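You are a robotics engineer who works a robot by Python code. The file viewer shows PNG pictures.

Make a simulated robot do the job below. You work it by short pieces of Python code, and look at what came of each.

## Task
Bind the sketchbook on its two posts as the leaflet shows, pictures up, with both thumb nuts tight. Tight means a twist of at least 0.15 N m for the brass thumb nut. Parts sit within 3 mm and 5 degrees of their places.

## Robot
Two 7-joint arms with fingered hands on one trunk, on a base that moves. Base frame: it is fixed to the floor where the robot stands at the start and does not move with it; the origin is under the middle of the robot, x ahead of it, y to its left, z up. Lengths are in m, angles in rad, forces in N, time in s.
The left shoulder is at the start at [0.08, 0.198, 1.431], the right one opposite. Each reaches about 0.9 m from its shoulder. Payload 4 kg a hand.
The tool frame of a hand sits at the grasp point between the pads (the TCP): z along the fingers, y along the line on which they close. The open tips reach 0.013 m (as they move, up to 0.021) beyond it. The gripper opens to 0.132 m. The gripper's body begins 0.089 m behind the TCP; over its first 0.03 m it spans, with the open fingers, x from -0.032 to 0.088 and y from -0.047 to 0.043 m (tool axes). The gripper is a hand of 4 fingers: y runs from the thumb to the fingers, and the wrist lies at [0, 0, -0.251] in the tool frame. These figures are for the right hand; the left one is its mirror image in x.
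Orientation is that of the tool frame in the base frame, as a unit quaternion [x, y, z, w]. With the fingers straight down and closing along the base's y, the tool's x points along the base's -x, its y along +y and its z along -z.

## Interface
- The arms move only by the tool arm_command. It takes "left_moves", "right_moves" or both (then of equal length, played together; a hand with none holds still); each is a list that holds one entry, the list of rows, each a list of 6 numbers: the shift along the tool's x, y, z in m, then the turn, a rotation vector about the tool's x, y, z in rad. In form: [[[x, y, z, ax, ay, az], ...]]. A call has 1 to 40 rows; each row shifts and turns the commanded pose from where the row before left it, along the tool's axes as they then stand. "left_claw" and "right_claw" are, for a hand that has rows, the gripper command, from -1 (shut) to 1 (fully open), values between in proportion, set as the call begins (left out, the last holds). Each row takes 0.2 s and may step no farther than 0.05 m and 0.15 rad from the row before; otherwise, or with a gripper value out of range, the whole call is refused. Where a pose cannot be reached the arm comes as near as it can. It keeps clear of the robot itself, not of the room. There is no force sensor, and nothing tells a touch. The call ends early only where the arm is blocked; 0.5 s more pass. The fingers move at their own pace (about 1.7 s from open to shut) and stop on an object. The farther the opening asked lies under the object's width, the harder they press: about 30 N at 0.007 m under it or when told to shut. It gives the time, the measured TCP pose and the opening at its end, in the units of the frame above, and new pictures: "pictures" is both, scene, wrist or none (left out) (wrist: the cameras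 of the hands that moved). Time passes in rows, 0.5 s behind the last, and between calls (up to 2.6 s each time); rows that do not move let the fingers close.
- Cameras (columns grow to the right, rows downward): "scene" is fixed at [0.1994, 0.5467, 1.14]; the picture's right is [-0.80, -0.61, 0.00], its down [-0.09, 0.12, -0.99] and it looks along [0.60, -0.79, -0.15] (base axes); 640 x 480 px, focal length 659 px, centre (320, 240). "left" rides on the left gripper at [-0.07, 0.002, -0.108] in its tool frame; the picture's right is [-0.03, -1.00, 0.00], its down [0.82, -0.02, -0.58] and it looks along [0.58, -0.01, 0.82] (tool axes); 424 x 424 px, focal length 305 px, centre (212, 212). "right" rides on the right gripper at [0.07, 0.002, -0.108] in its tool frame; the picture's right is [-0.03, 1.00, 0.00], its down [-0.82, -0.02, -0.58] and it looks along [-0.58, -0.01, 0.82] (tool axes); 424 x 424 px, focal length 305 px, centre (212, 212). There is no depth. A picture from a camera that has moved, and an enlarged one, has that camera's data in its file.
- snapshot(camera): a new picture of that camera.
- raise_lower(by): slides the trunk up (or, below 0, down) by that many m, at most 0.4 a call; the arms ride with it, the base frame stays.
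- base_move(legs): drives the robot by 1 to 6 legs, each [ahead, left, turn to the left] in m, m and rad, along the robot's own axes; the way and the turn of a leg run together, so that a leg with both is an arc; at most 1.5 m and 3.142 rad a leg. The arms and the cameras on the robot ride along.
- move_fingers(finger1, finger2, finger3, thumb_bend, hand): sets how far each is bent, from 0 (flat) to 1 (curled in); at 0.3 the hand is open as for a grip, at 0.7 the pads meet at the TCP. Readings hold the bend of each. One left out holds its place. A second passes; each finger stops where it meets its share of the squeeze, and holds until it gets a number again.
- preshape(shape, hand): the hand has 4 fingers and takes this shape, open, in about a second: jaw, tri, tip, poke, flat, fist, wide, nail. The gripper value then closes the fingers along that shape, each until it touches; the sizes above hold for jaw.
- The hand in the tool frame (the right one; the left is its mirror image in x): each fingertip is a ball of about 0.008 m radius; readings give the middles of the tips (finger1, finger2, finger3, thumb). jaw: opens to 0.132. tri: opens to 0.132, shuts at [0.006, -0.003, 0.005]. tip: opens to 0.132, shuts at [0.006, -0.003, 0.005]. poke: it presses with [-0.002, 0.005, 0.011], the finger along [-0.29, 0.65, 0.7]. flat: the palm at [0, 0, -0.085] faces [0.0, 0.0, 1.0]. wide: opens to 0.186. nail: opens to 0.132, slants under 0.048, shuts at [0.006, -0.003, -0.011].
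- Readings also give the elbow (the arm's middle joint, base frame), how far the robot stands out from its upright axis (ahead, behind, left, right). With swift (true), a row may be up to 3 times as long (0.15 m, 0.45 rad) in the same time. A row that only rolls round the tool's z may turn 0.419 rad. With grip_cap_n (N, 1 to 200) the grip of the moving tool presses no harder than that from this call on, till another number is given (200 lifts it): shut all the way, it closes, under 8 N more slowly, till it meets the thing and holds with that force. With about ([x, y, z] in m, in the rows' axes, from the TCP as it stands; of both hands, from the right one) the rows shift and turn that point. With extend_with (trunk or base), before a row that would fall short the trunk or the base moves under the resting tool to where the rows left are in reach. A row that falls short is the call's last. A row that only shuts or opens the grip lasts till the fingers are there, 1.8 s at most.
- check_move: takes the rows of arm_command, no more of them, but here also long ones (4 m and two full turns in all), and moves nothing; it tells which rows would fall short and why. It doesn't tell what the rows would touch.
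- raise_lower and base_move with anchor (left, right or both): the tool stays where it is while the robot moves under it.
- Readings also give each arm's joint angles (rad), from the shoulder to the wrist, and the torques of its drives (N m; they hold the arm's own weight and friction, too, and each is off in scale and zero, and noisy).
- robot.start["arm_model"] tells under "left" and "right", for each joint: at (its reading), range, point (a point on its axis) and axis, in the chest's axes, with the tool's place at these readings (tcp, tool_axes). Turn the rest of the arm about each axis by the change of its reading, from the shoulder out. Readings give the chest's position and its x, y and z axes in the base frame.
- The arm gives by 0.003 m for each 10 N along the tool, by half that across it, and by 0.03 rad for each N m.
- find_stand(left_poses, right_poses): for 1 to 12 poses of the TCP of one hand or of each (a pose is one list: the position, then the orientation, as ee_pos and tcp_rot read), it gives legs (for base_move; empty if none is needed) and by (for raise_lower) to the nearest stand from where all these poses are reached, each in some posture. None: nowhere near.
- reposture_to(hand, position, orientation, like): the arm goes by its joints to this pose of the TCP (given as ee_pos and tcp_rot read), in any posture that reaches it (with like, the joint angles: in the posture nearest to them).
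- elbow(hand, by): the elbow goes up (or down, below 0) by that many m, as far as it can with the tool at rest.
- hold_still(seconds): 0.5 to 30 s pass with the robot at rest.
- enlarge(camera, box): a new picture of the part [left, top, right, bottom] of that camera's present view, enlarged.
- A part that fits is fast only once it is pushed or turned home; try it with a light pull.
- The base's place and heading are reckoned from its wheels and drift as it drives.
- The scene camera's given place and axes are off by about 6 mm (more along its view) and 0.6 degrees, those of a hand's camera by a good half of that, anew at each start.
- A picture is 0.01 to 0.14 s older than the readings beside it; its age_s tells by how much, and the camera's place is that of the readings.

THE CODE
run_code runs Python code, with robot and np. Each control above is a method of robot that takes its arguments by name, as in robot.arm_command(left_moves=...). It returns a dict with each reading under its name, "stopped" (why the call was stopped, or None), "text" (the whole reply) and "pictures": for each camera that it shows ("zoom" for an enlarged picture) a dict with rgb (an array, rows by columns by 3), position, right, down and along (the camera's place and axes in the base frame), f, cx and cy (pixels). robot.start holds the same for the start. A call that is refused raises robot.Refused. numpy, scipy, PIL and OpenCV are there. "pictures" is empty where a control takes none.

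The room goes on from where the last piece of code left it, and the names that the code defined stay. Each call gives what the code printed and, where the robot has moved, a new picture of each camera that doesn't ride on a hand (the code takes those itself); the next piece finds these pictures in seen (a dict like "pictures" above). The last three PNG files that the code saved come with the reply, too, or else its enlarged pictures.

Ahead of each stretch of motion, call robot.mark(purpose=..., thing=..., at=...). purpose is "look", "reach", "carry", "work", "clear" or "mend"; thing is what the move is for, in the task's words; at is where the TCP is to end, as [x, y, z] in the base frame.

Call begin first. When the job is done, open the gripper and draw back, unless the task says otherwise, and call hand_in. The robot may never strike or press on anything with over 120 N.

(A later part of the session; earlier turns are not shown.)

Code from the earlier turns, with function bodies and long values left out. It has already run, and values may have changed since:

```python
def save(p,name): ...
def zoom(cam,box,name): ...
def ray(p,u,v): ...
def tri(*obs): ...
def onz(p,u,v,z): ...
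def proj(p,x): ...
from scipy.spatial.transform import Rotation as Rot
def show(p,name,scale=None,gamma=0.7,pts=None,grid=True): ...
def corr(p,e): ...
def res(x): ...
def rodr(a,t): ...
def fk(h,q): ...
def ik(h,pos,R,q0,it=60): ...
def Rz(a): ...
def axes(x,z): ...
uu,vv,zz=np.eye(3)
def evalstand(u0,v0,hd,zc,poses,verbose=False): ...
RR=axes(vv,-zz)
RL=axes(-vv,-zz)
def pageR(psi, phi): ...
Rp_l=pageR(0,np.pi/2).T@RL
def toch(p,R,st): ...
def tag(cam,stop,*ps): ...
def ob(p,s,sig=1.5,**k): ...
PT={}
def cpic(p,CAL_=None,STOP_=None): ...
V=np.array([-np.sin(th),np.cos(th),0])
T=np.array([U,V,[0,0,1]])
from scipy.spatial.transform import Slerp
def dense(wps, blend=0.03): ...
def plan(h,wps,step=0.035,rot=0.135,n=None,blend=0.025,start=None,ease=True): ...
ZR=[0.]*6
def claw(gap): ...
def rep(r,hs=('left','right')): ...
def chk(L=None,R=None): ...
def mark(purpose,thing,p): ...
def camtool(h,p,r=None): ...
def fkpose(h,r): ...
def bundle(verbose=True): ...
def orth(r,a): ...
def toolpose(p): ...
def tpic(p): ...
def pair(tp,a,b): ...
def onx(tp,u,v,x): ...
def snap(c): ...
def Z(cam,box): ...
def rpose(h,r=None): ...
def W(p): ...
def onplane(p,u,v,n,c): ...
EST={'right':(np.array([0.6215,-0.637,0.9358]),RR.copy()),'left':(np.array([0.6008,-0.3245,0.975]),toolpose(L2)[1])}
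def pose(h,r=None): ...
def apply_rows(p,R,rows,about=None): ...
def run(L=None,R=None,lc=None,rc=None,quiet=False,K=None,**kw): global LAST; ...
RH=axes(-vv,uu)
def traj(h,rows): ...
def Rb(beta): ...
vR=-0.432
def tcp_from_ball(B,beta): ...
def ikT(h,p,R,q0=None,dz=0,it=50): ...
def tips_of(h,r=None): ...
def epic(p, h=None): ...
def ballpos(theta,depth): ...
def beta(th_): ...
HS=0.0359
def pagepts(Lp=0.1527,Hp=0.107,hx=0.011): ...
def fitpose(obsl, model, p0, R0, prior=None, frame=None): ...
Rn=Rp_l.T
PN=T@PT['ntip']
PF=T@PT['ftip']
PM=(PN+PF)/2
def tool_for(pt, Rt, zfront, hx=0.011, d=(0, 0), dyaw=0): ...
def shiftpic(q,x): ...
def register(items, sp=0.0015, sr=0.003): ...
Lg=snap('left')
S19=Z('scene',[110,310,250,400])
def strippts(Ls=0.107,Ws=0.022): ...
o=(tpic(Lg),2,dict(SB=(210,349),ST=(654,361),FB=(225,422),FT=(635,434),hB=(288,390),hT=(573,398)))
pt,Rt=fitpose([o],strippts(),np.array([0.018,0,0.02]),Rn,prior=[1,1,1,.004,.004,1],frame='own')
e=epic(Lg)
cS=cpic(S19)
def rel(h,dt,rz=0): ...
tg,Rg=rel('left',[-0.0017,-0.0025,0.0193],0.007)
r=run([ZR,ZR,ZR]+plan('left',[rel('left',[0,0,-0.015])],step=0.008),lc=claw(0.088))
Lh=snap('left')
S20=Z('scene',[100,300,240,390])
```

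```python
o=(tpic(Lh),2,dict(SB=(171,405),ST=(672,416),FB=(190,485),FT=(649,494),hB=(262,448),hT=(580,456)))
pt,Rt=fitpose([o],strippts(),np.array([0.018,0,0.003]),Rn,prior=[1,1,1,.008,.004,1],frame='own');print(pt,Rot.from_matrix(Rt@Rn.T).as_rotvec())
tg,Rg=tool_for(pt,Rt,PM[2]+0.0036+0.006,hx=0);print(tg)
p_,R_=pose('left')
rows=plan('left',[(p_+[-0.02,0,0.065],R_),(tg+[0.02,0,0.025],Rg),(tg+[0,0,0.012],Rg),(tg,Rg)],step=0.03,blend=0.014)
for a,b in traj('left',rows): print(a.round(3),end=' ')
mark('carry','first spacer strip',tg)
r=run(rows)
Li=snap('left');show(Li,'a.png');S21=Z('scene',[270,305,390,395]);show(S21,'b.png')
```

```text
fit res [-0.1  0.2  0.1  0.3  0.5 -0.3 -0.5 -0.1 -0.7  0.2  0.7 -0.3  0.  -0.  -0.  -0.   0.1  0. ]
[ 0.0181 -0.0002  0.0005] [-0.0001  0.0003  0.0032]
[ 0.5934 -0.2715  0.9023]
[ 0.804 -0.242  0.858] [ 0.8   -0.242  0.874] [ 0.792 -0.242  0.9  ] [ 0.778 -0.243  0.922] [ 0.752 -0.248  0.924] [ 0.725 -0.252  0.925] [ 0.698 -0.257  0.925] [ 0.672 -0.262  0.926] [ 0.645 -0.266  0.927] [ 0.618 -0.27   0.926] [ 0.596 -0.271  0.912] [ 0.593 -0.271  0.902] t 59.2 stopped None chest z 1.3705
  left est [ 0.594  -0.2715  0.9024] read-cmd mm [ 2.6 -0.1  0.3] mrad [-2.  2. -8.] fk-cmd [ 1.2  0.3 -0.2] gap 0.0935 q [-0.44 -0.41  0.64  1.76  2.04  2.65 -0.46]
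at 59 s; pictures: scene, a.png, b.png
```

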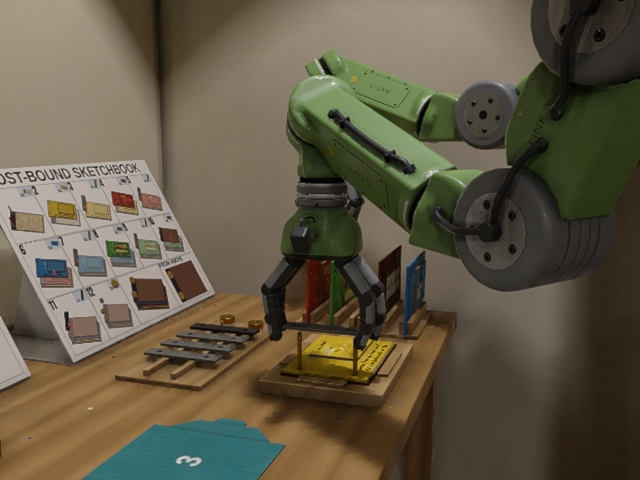

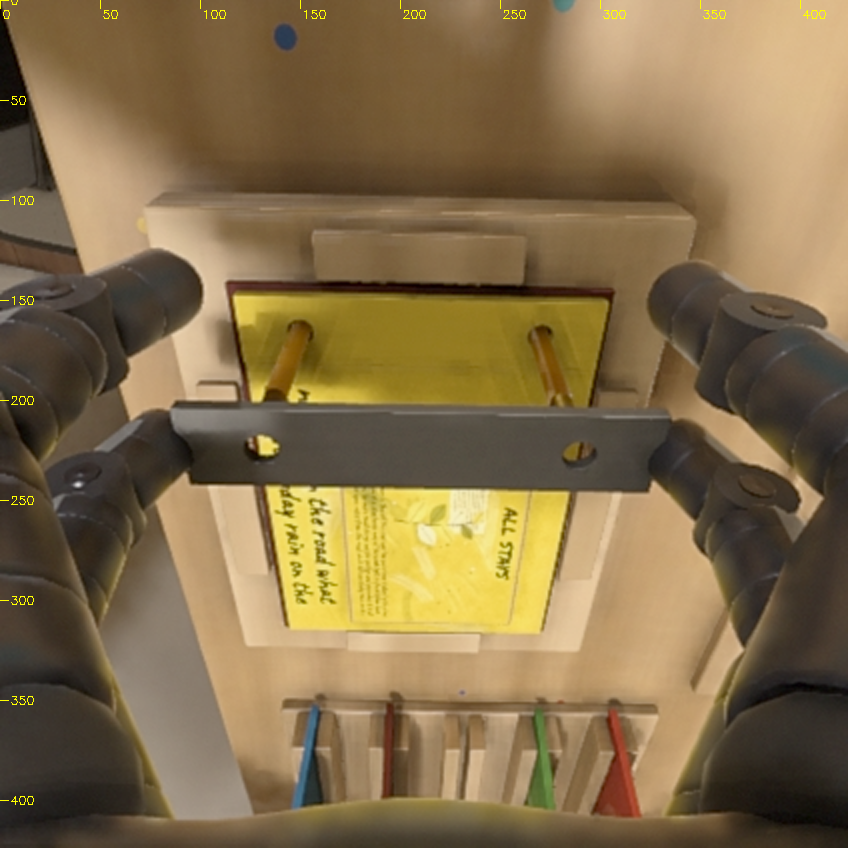

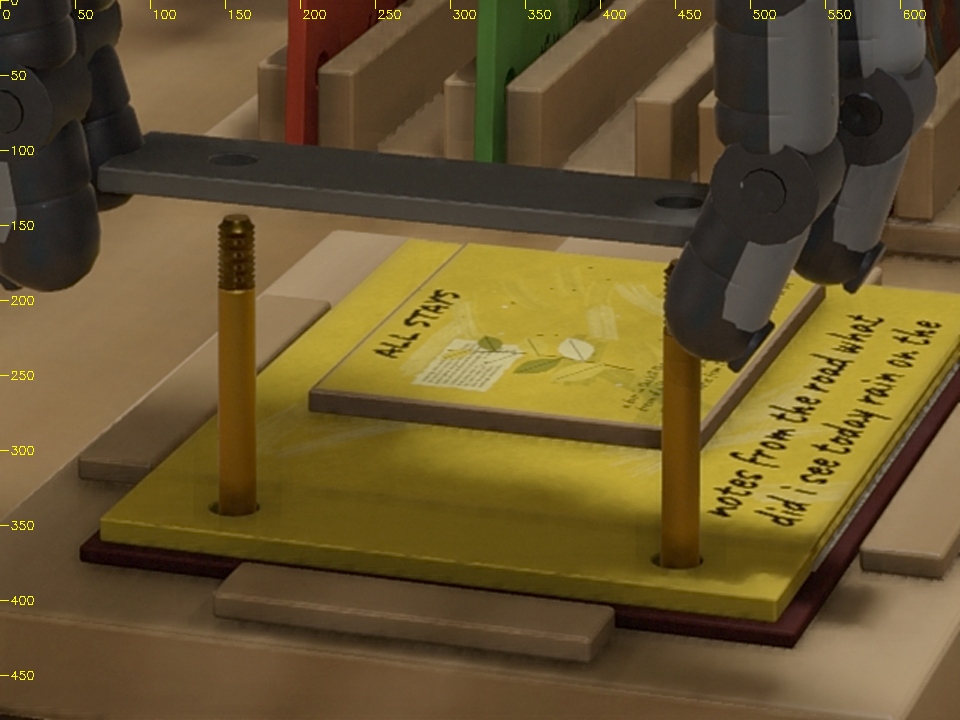

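```python
Lf1=Z('left',[80,130,200,250]);Lf2=Z('left',[230,135,350,255]);show(Lf1,'a.png');show(Lf2,'b.png')
```

```text
at 59 s; pictures: a.png, b.png
```

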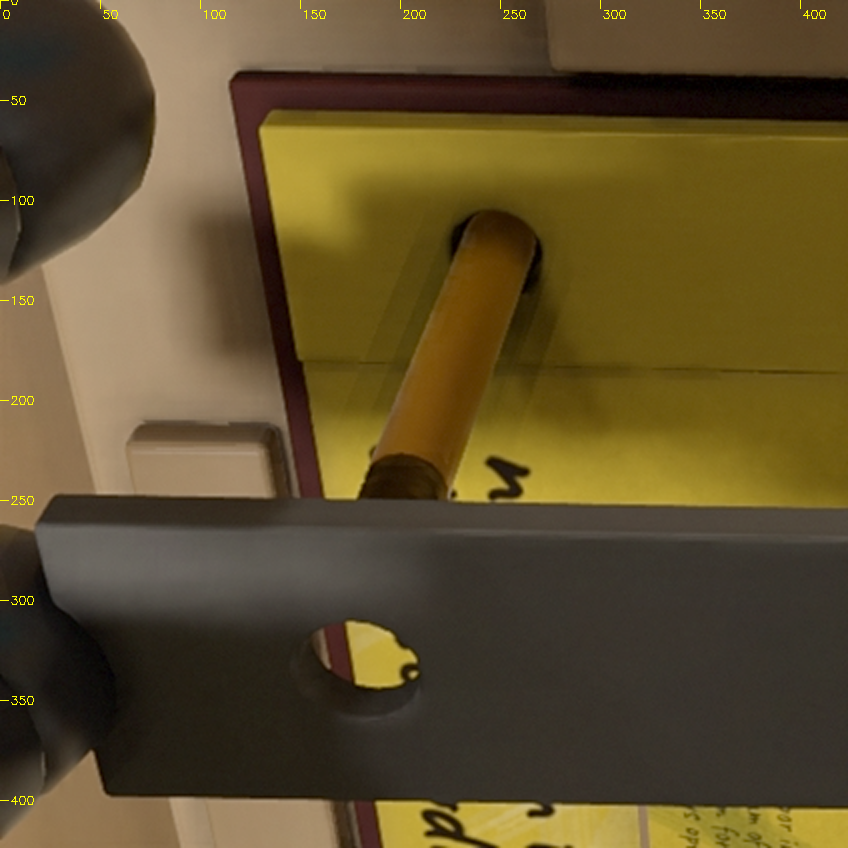

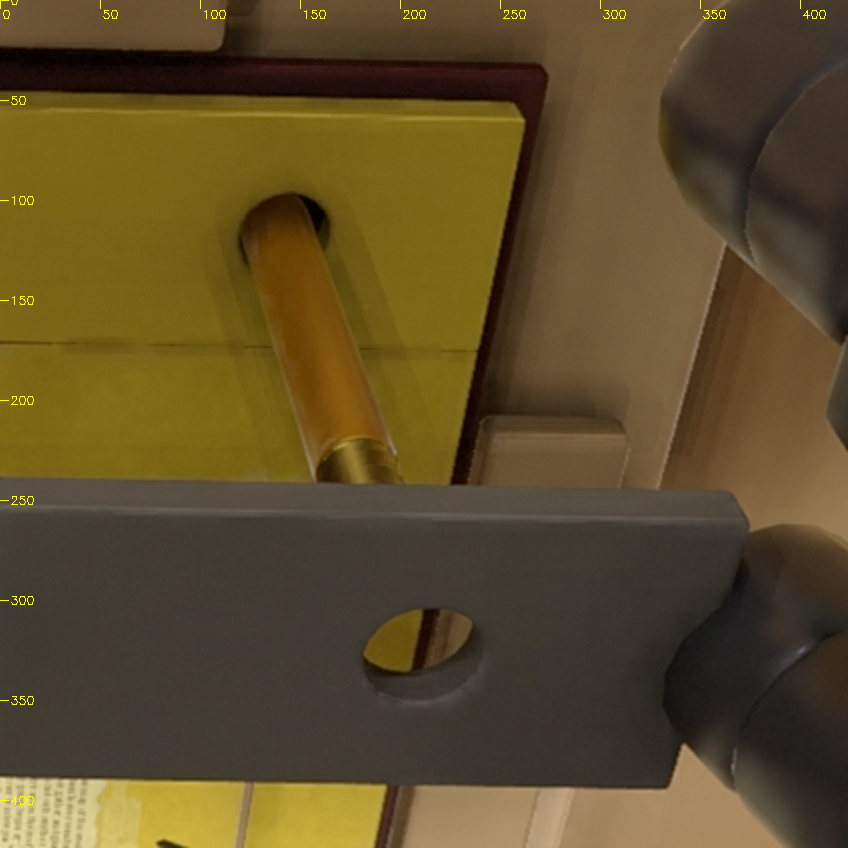

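```python
def circ(c,r,n=16): return [W(np.array(c)+[r*np.cos(a),r*np.sin(a),0]) for a in np.arange(n)*2*np.pi/n]
def offsets(Lf1,Lf2,S,cn,cf,hn,hf,sn,sf,extra=()):
    e1,e2=epic(Lf1),epic(Lf2)
    x=register([(e1,2,PT['cNL'],cn),(e2,2,PT['cFL'],cf)]+[((e1,e2)[i],2,X,uv) for i,X,uv in extra])
    cS=cpic(S);e1,e2=shiftpic(e1,x),shiftpic(e2,x)
    a=tri((e1,hn[0]/2,hn[1]/2),(cS,sn[0]/1.5,sn[1]/1.5));b=tri((e2,hf[0]/2,hf[1]/2),(cS,sf[0]/1.5,sf[1]/1.5))
    dn,df=T@a[0]-PN,T@b[0]-PF
    print('near hole - post',(dn*1e3).round(1),a[1],'far',(df*1e3).round(1),b[1])
    return x,dn,df,e1,e2
x,dn,df,e1,e2=offsets(Lf1,Lf2,S21,(229,80),(549,74),(357,668),(423,654),(679,203),(233,160))
show(e1,'a.png',pts=circ(PN-[0,0,0.0117],0.003)+circ(PN-[0,0,0.0468],0.003)+circ(PN+dn,0.004));show(e2,'b.png',pts=circ(PF-[0,0,0.0117],0.003)+circ(PF-[0,0,0.0468],0.003)+circ(PF+df,0.004))
```

```text
reg shift mm [ 0.2 -0.6 -0.3] mrad [-0.3 -0.6 -1. ] res [ 0.1 -0.4 -0.1  0.5]
near hole - post [ 1.1 -0.5  9.4] [0.0003, 0.0003] far [ 0.8 -0.9  9.1] [0.0002, 0.0002]
at 59 s; pictures: a.png, b.png
```

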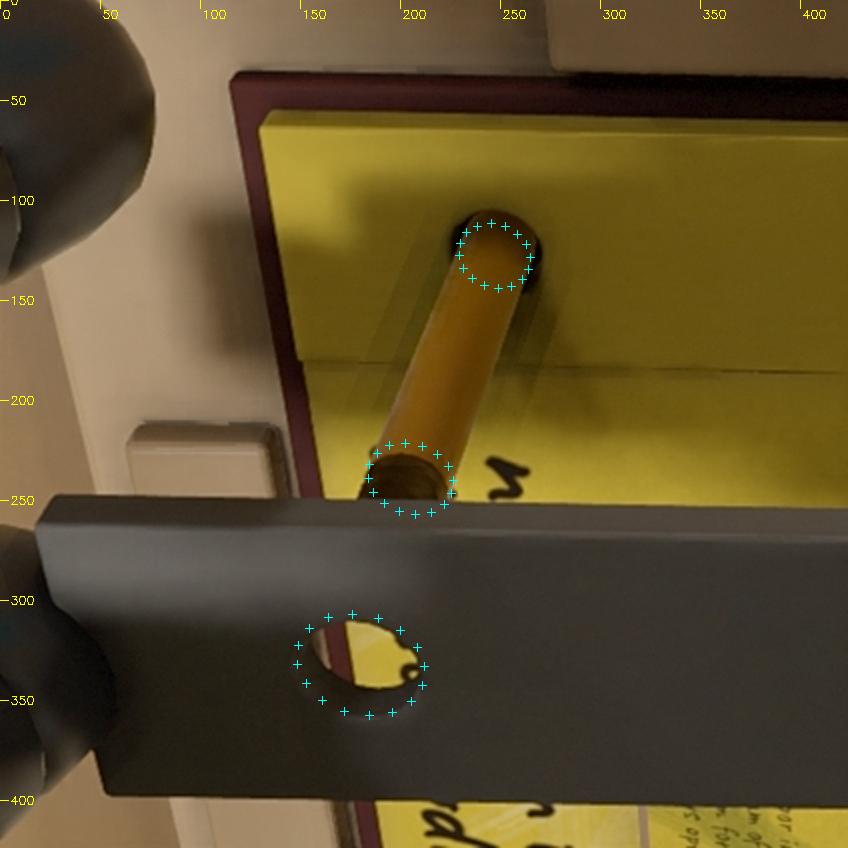

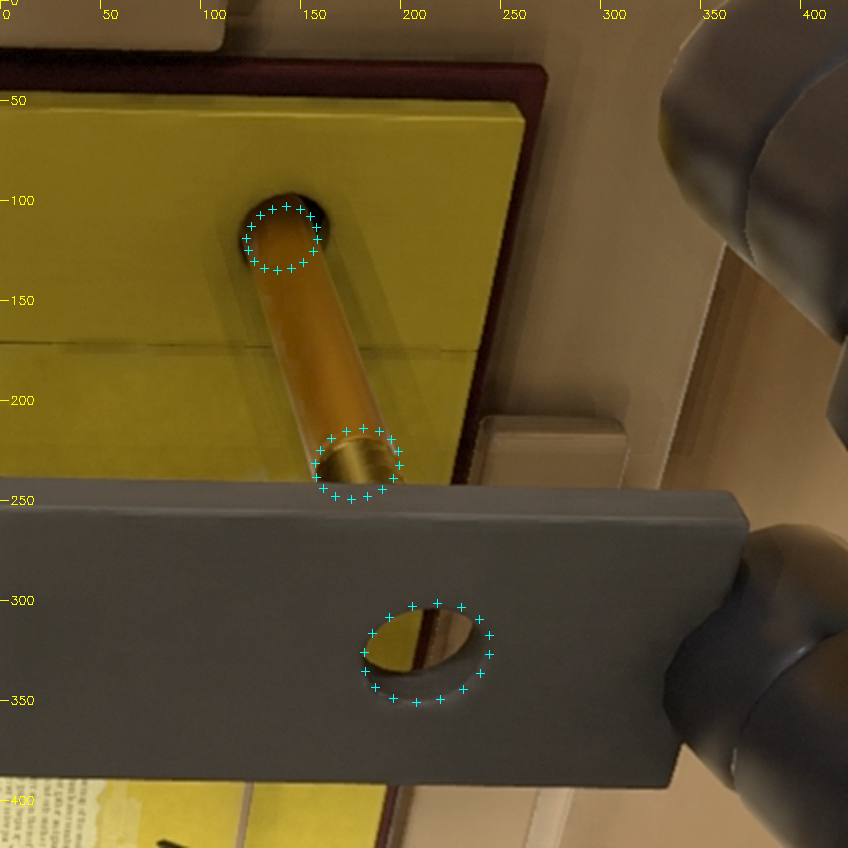

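```python
def thread(x,dn,df,zfinal,thing,hm,dv=0.0):
    # hm: middle between the holes in the tool frame
    p_,R_=pose('left');EST['left']=(p_+T@x[:3],R_);p_,R_=pose('left')
    d=(dn+df)/2;yaw=-(df[1]-dn[1])/(2*HS)
    if abs(yaw)<0.003: yaw=0
    R2=Rz(yaw)@R_;q_=p_+R_@hm-R2@hm+[-d[0],-d[1]+dv,0]
    rows=plan('left',[(q_+[0,0,-0.002],R2)],ease=False)
    zin=max(q_[2]-d[2]-0.004,zfinal)
    st_=apply_rows(p_,R_,rows);rows+=plan('left',[([q_[0],q_[1],zin],R2)],step=0.004,start=st_,ease=False)
    if zin>zfinal+1e-4:
        st_=apply_rows(p_,R_,rows);rows+=plan('left',[([q_[0],q_[1],zfinal],R2)],step=0.010,start=st_)
    mark('carry',thing,[q_[0],q_[1],zfinal])
    return run(rows)
r=thread(x,dn,df,0.8555,'first spacer strip',pt,dv=-0.0003)
show(snap('left'),'a.png');S22=Z('scene',[270,315,390,405]);show(S22,'b.png')
```

```text
t 61.5 stopped None chest z 1.3705
  left est [ 0.5935 -0.2714  0.8555] read-cmd mm [1.  1.3 0.1] mrad [ 0.  2. -0.] fk-cmd [-0.3  1.3  0.5] gap 0.0935 q [-0.44 -0.34  0.44  1.78  2.23  2.4  -0.27]
at 62 s; pictures: scene, a.png, b.png
```

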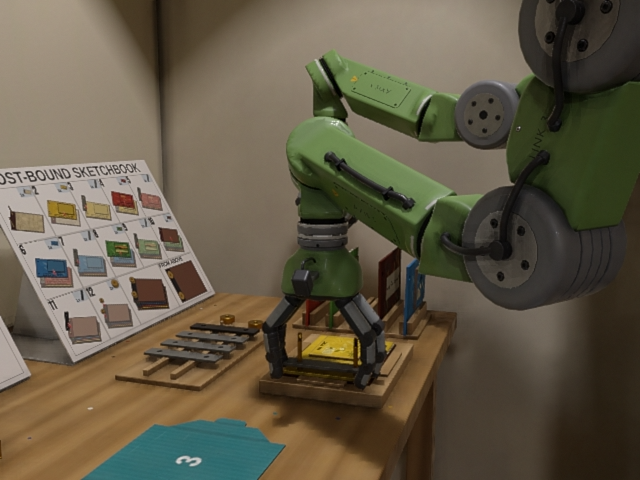

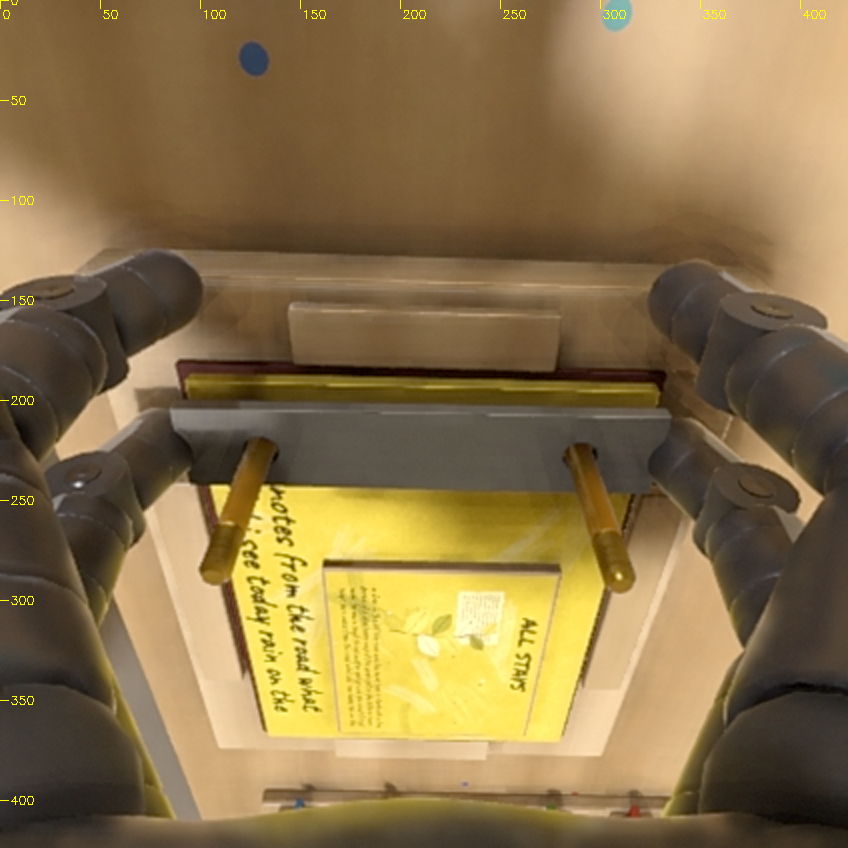

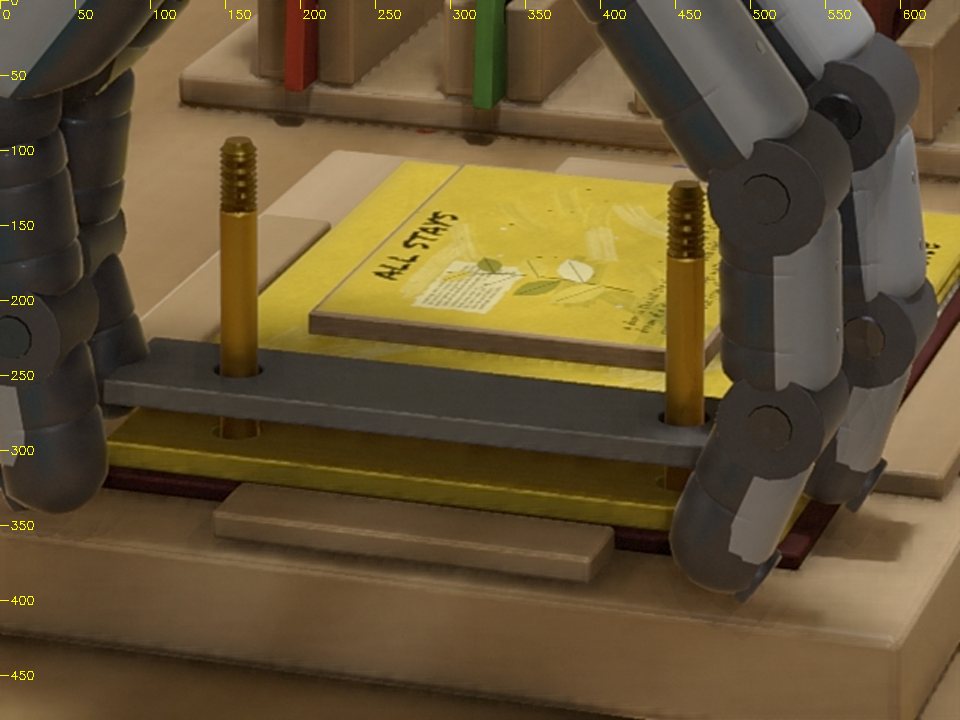

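```python
mark('clear','first spacer strip',pose('left')[0]+[0,0,0.07])
r=run([ZR,ZR],lc=claw(0.125))
S23=Z('scene',[270,315,390,405]);show(S23,'a.png')
Rq=Z('right',[100,40,320,260]);show(Rq,'b.png')
def Rg_(gam): return Rot.from_rotvec(vv*np.radians(gam)).as_matrix()@RR
print(Rg_(12)[:,2])
def tcp_near(u,z,gam,g,v=-0.635):
    R=Rg_(gam);return np.array([u,v,z])+(g/2+0.008)*R[:,1]-0.005*R[:,2],R
a=tcp_near(0.6825,0.916,12,0.022);print(a[0],ikT('right',*a)[:3])
```

```text
t 63.1 stopped None chest z 1.3705
  left est [ 0.5936 -0.271   0.8555] read-cmd mm [0.7 1.4 0.1] mrad [ 0.  2. -0.] fk-cmd [-0.7  1.9  0.5] gap 0.1213 q [-0.43 -0.35  0.44  1.78  2.23  2.4  -0.27]
[-0.2079  0.     -0.9781]
[ 0.7021 -0.635   0.9169] (array([0.1092, 0.1686, 1.0144, 0.4664, 2.204 , 2.3441, 1.9448]), np.float64(1.701083690246777e-16), np.float64(0.4314530793367852))
at 63 s; pictures: scene, a.png, b.png
```

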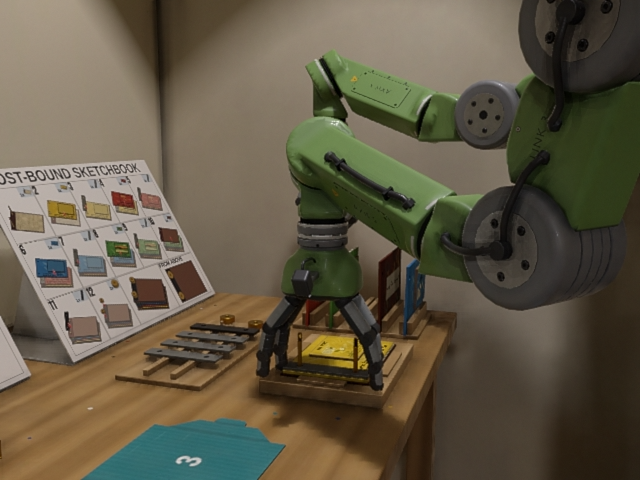

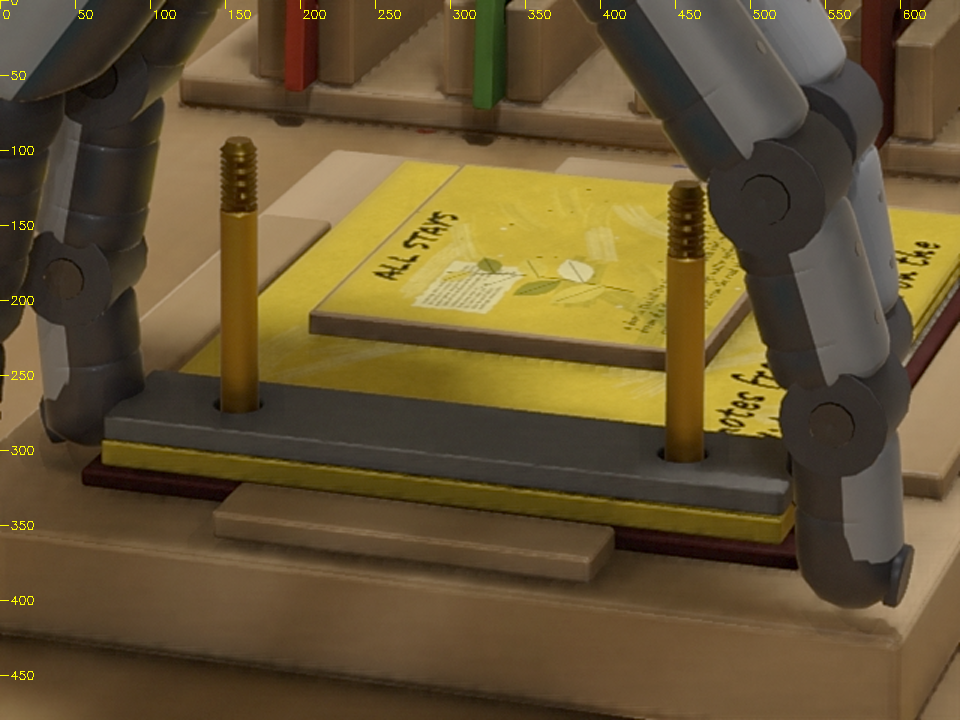

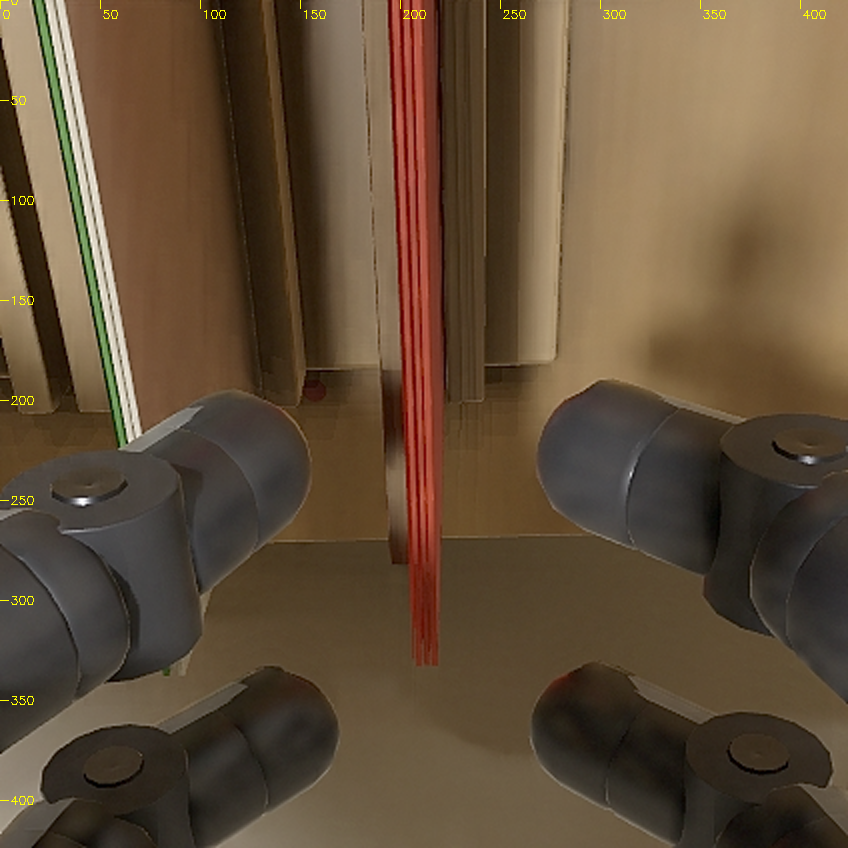

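```python
e=epic(Rq);m=T@onz(e,413/2,665/2,0.9368);print(m,T@PT['redTR'],T@onz(e,390/2,562/2,0.9225),T@onz(e,127/2,400/2,0.937))
du=(T@PT['redTR'])[0]-m[0];p_,R_=pose('right');EST['right']=(p_+[du,0,0],R_)
p_,R_=pose('left')
PRE=np.array([0.675,-0.355,0.972])
Lr=plan('left',[([p_[0],p_[1],0.93],RL),([0.61,-0.29,0.975],Slerp([0,1],Rot.from_matrix([RL,RH]))(0.3).as_matrix()),(PRE,RH)],step=0.03,blend=0.02)
w=[tcp_near(0.682,0.945,12,0.022),tcp_near(0.682,0.922,12,0.022),tcp_near(0.6835,0.916,12,0.022)]
Rr=plan('right',w,step=0.008,blend=0.004)
print(len(Lr),len(Rr));c=chk(Lr,Rr)
if 'every row is in reach' in c['text']:
    mark('reach','red page',w[-1][0])
    r=run(Lr,Rr,lc=claw(0.124),rc=claw(0.022))
    Rq=Z('right',[60,40,340,320]);show(Rq,'a.png');show(snap('left'),'b.png')
```

```text
[ 0.6963 -0.6689  0.9368] [ 0.6956 -0.67    0.9368] [ 0.6929 -0.6587  0.9225] [ 0.6596 -0.6241  0.937 ]
15 9
every row is in reach
left fingertips at the last pose, as now bent (base frame): [[0.752, -0.1, 0.901], [0.766, -0.133, 0.912], [0.766, -0.133, 1.032], [0.751, -0.1, 1.042]]
right fingertips at the last pose, as now bent (base frame): [[0.882, -0.353, 0.908], [0.893, -0.387, 0.908], [0.856, -0.399, 0.916], [0.845, -0.365, 0.916]]
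t 66.6 stopped None chest z 1.3754
  left est [ 0.6747 -0.3543  0.9721] read-cmd mm [-1.1  2.8  0.4] mrad [-3. -4. -2.] fk-cmd [-1.7  2.5  0.1] gap 0.1236 q [-1.12 -0.26  0.12  1.6   1.07  1.58  1.23]
  right est [ 0.7032 -0.635   0.917 ] read-cmd mm [0.2 0.1 0.3] mrad [-3.  1. -4.] fk-cmd [-1.1 -0.8  2.4] gap 0.0227 q [0.11 0.18 0.9  0.61 2.14 2.42 1.89]
at 67 s; pictures: scene, a.png, b.png
```

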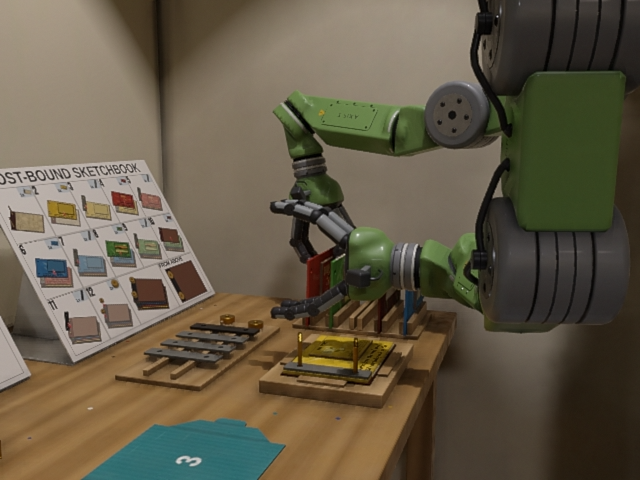

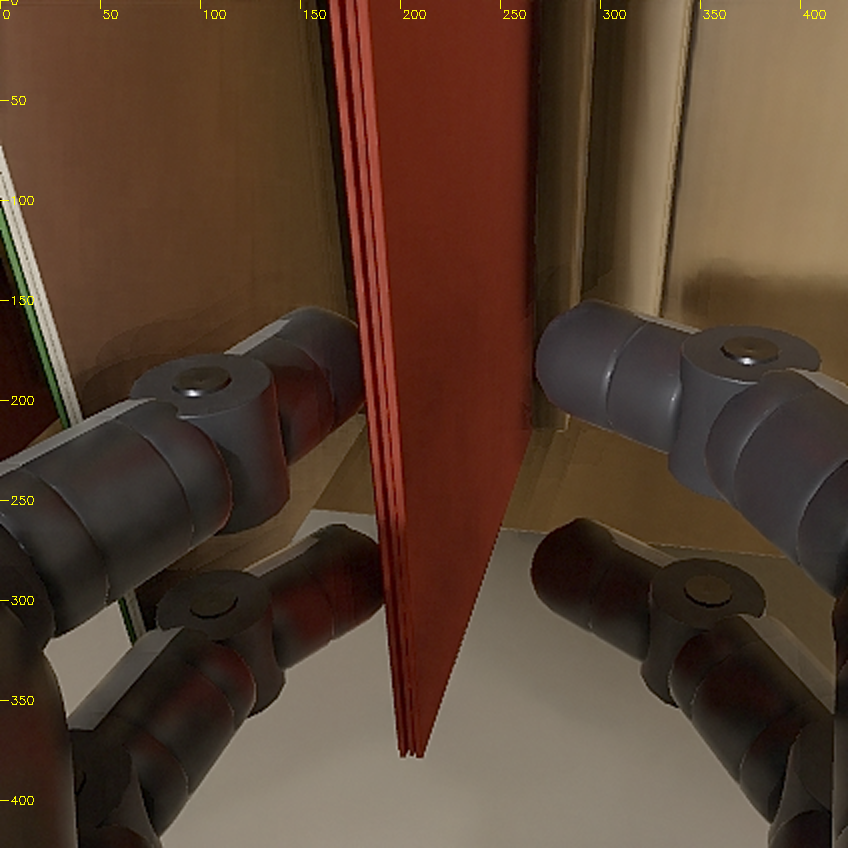

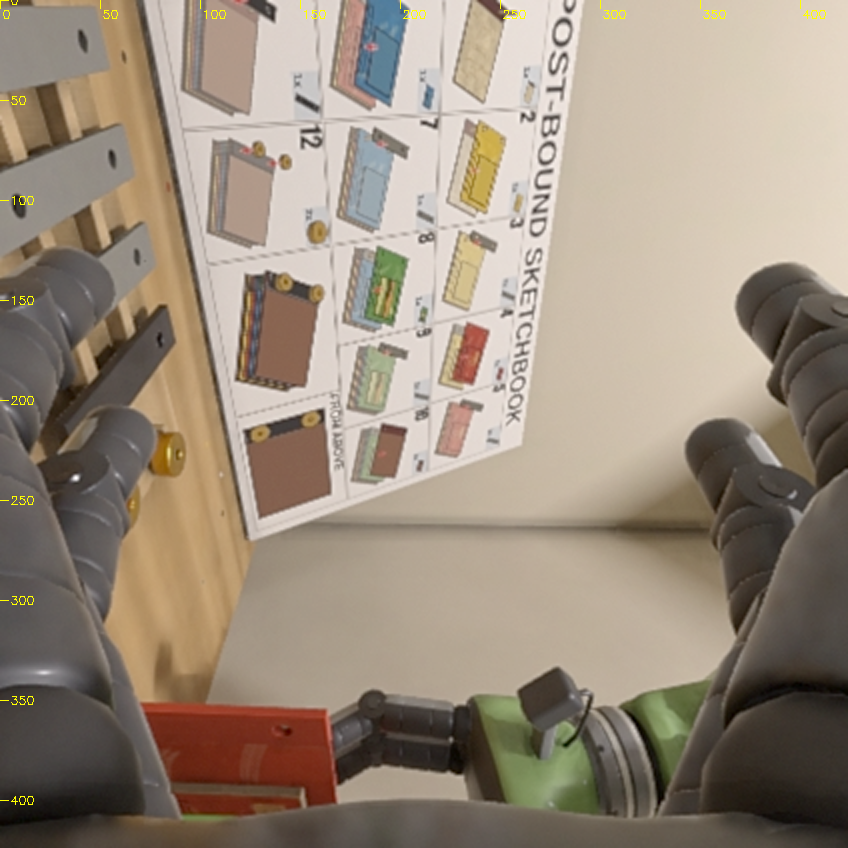

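```python
show(Z('left',[85,0,290,270]),'c.png')
e=epic(Rq);print(T@onplane(e,400/2,757/2,V,-0.670))
tg=np.array([0.699,-0.635,0.9195])
r=run(R=plan('right',[(tg,RR)],rot=0.09),rc=claw(0.013))
r=run(R=[ZR],rc=-1,grip_cap_n=12);print(r['right_fingertips'])
Rq=Z('right',[100,60,340,330]);show(Rq,'a.png')
mark('carry','red page',[0.735,vR,1.003])
r=run(R=plan('right',[(tg+[-0.001,0,0.028],RR)],step=0.011))
Rq2=Z('right',[100,60,340,330]);show(Rq2,'b.png')
```

```text
[ 0.6978 -0.67    0.9359]
t 67.8 stopped None chest z 1.3754
  right est [ 0.6992 -0.6351  0.9194] read-cmd mm [ 0.9 -0.5 -0.3] mrad [-4.  2. -2.] fk-cmd [ 0.7 -1.4  3.4] gap 0.0122 q [ 0.15 -0.04  0.96  0.91  2.3   2.29  1.96]
t 68.7 stopped None chest z 1.3754
  right est [ 0.6991 -0.6352  0.9195] read-cmd mm [-0.6 -0.3  0.3] mrad [-3.  2. -1.] fk-cmd [-0.9 -1.   2.3] gap 0.0046 q [ 0.15 -0.05  0.96  0.92  2.3   2.29  1.96]
[[0.0182, 0.0103, 0.0043], [-0.0184, 0.0082, 0.005], [-0.0179, -0.0098, 0.0052], [0.0175, -0.009, 0.0049]]
t 69.8 stopped None chest z 1.3743
  right est [ 0.6975 -0.6354  0.9475] read-cmd mm [-2.1 -1.6  0.1] mrad [-4. -1. -3.] fk-cmd [-3.2 -0.2  2. ] gap 0.0046 q [ 0.15 -0.09  1.08  0.87  2.25  2.37  1.9 ]
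at 70 s; pictures: scene, c.png, a.png, b.png
```

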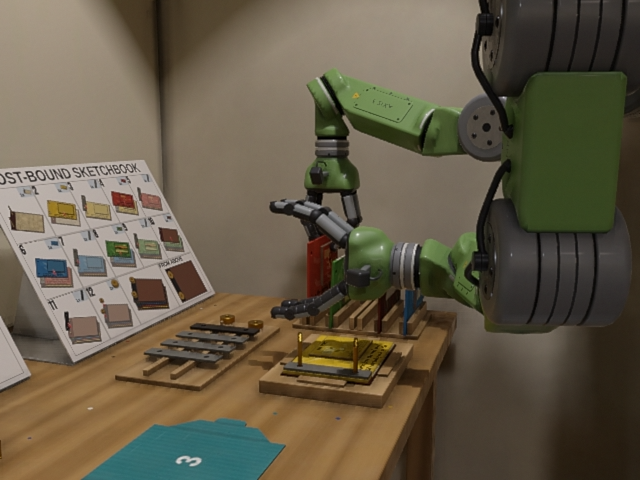

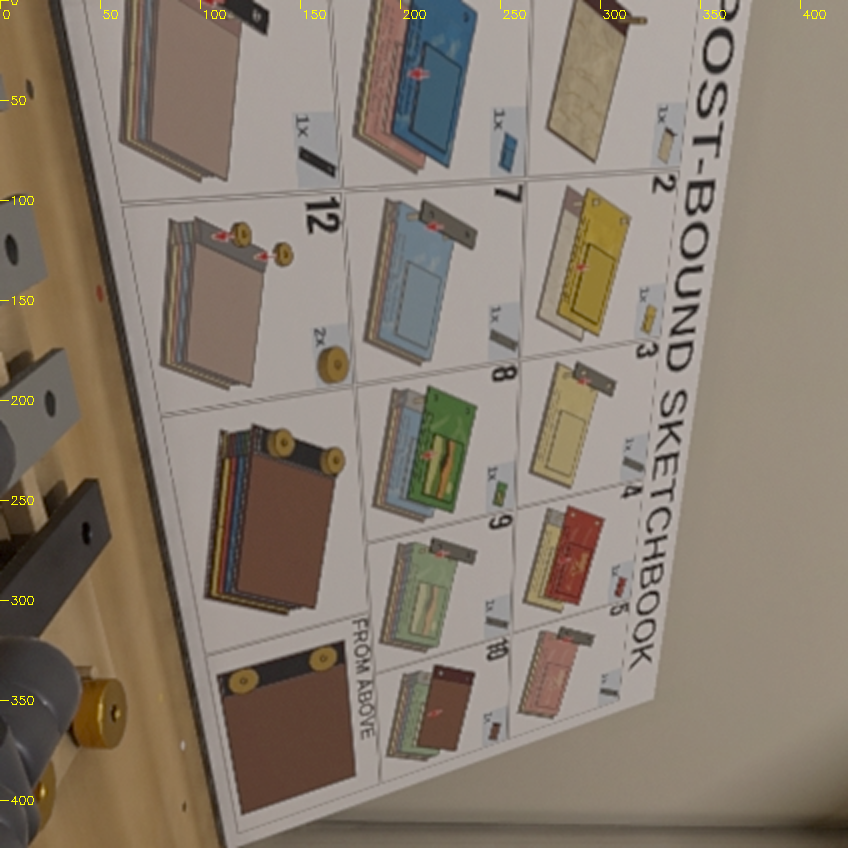

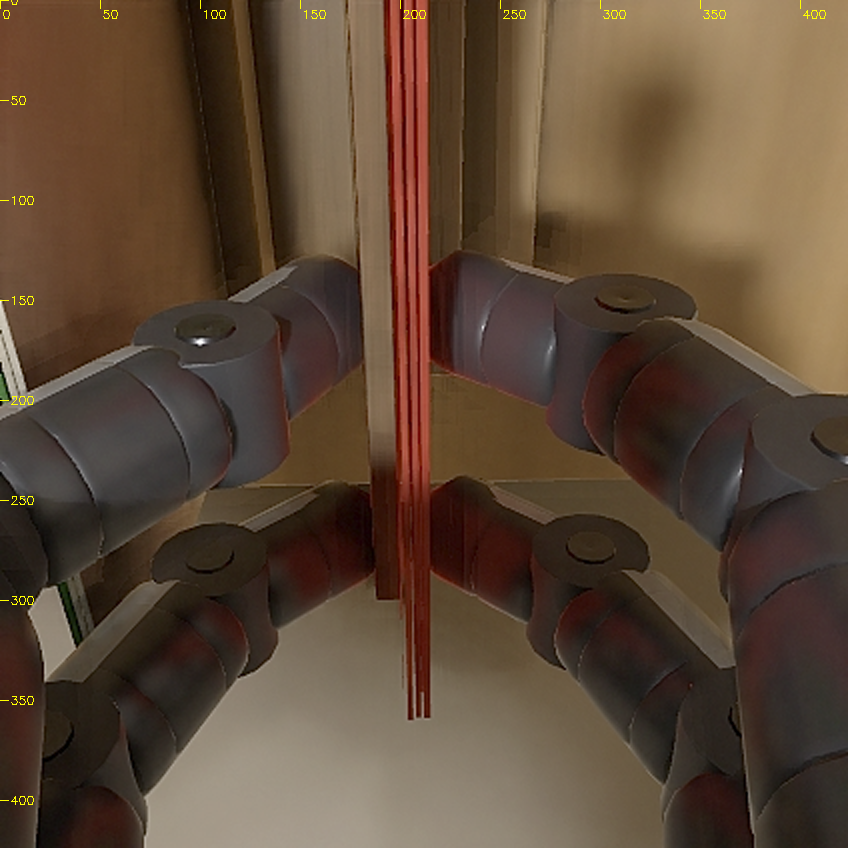

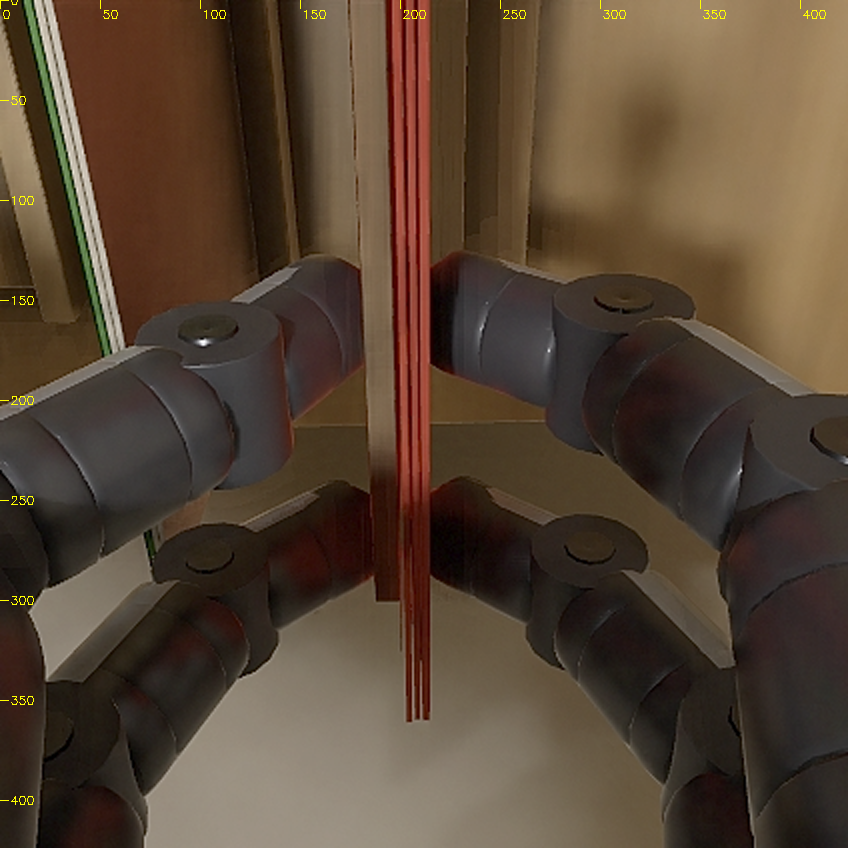

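```python
HO=np.array([0.735,-0.431,1.006])
rows=plan('right',[([0.715,-0.625,0.99],RR),([0.737,-0.57,1.006],RR),(HO,RR)],step=0.025,blend=0.02)
c=chk(R=rows)
r=run(R=rows)
La=snap('left');show(La,'a.png');S13=Z('scene',[205,190,365,330]);show(S13,'b.png')
```

```text
every row is in reach
right fingertips at the last pose, as now bent (base frame): [[0.837, -0.152, 1.002], [0.848, -0.186, 1.001], [0.831, -0.192, 1.001], [0.819, -0.158, 1.001]]
t 72.4 stopped None chest z 1.3732
  right est [ 0.7349 -0.4311  1.0059] read-cmd mm [-0.3 -0.6 -0.6] mrad [ 2. -3. -2.] fk-cmd [-2.8  0.3  0.3] gap 0.0045 q [-0.31 -0.01  1.16  0.84  2.08  2.61  2.18]
at 72 s; pictures: scene, a.png, b.png
```

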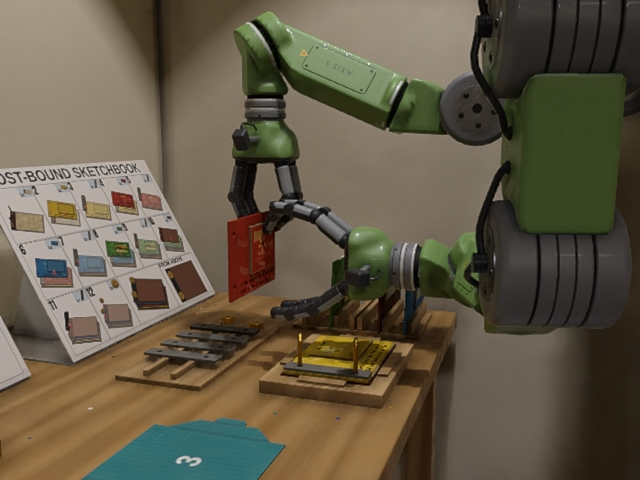

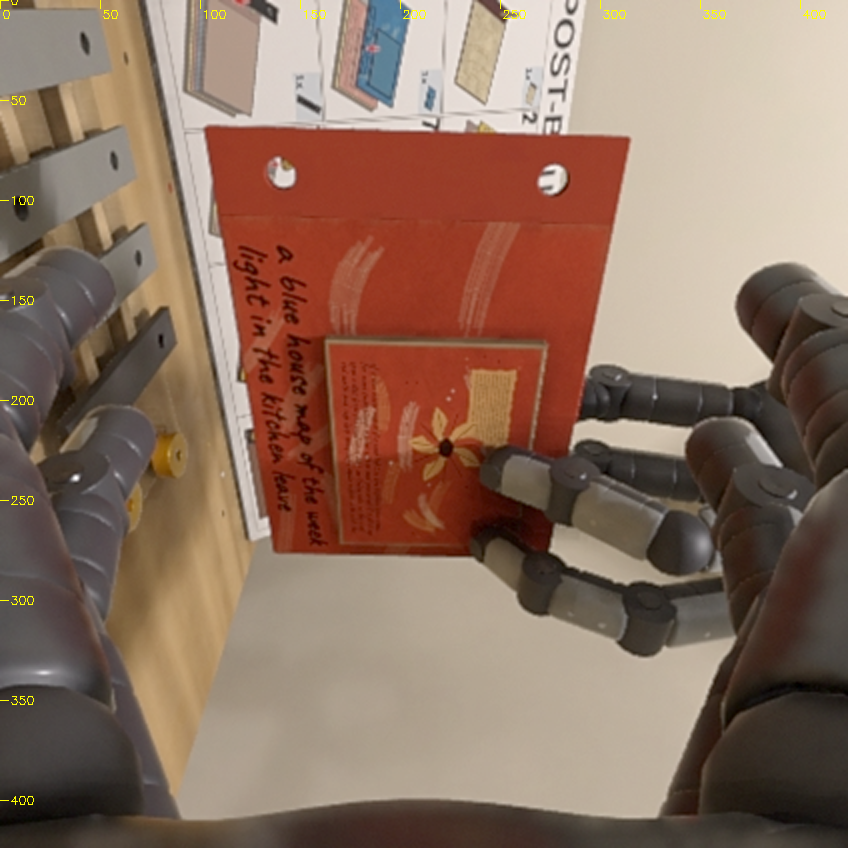

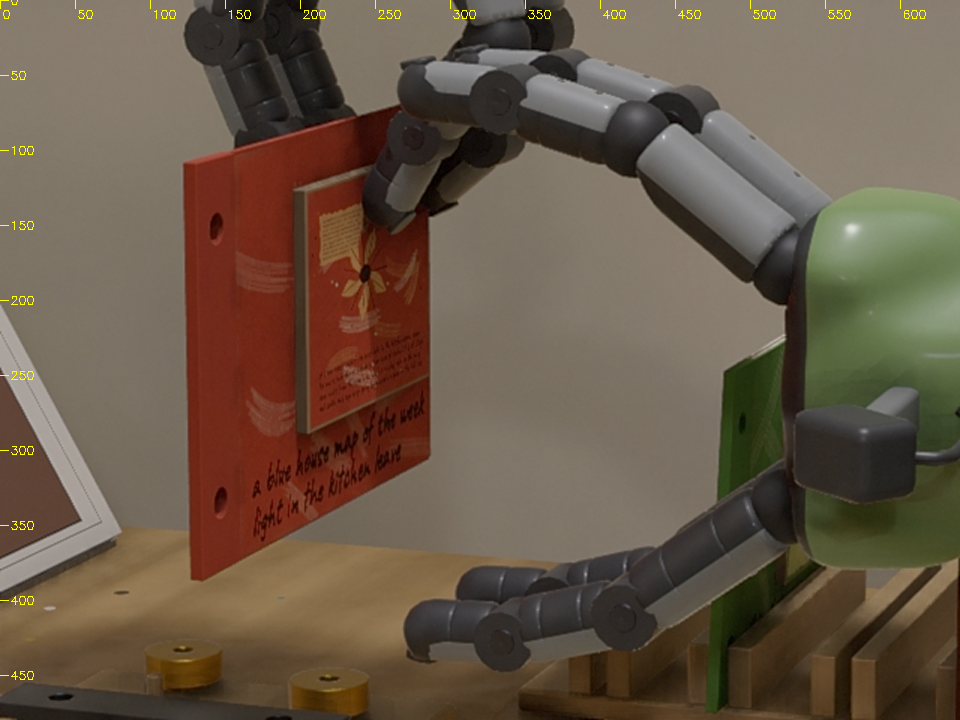

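```python
GL=np.array([0.042,0,0.0024])
def approach(oL,oS,thing,model=None,GL=GL):
    pp,Rpp=fitpose([oL,oS],pagepts() if model is None else model,np.array([.735,-.315,.97]),pageR(0,0));print(pp,Rot.from_matrix(Rpp@pageR(0,0).T).as_rotvec())
    tl=pp+Rpp@GL;Rl=Rpp@Rp_l
    mark('reach',thing,tl)
    return run(plan('left',[(tl-[0.02,0,0],Rl),(tl,Rl)],step=0.02,blend=0.004))
oL=(epic(La),2,dict(SB=(205,126),ST=(630,137),FB=(274,553),hB=(281,173),hT=(553,180)))
oS=(cpic(S13),1.5,dict(ST=(196,163),SB=(202,580),FB=(430,457),hT=(216,229),hB=(221,502)))
r=approach(oL,oS,'red page')
Lb=snap('left');show(Lb,'a.png');S14=Z('scene',[200,190,320,330]);show(S14,'b.png')
```

```text
fit res [-2.1 -0.6 -1.9 -0.7 -0.6 -0.2 -2.5 -0.1 -1.4 -0.1  0.4 -0.2 -0.  -2.3  0.1 -0.7  0.5 -2.1 -0.6 -1.1]
[ 0.7351 -0.3166  0.9689] [-0.0001 -0.0067 -0.0084]
t 73.7 stopped None chest z 1.3732
  left est [ 0.7323 -0.3589  0.969 ] read-cmd mm [ 0.1 -1.4  0.3] mrad [ 2. -3. -0.] fk-cmd [-2.9 -0.7  1.4] gap 0.1236 q [-0.93 -0.17  0.09  1.54  1.13  1.33  1.32]
at 74 s; pictures: scene, a.png, b.png
```

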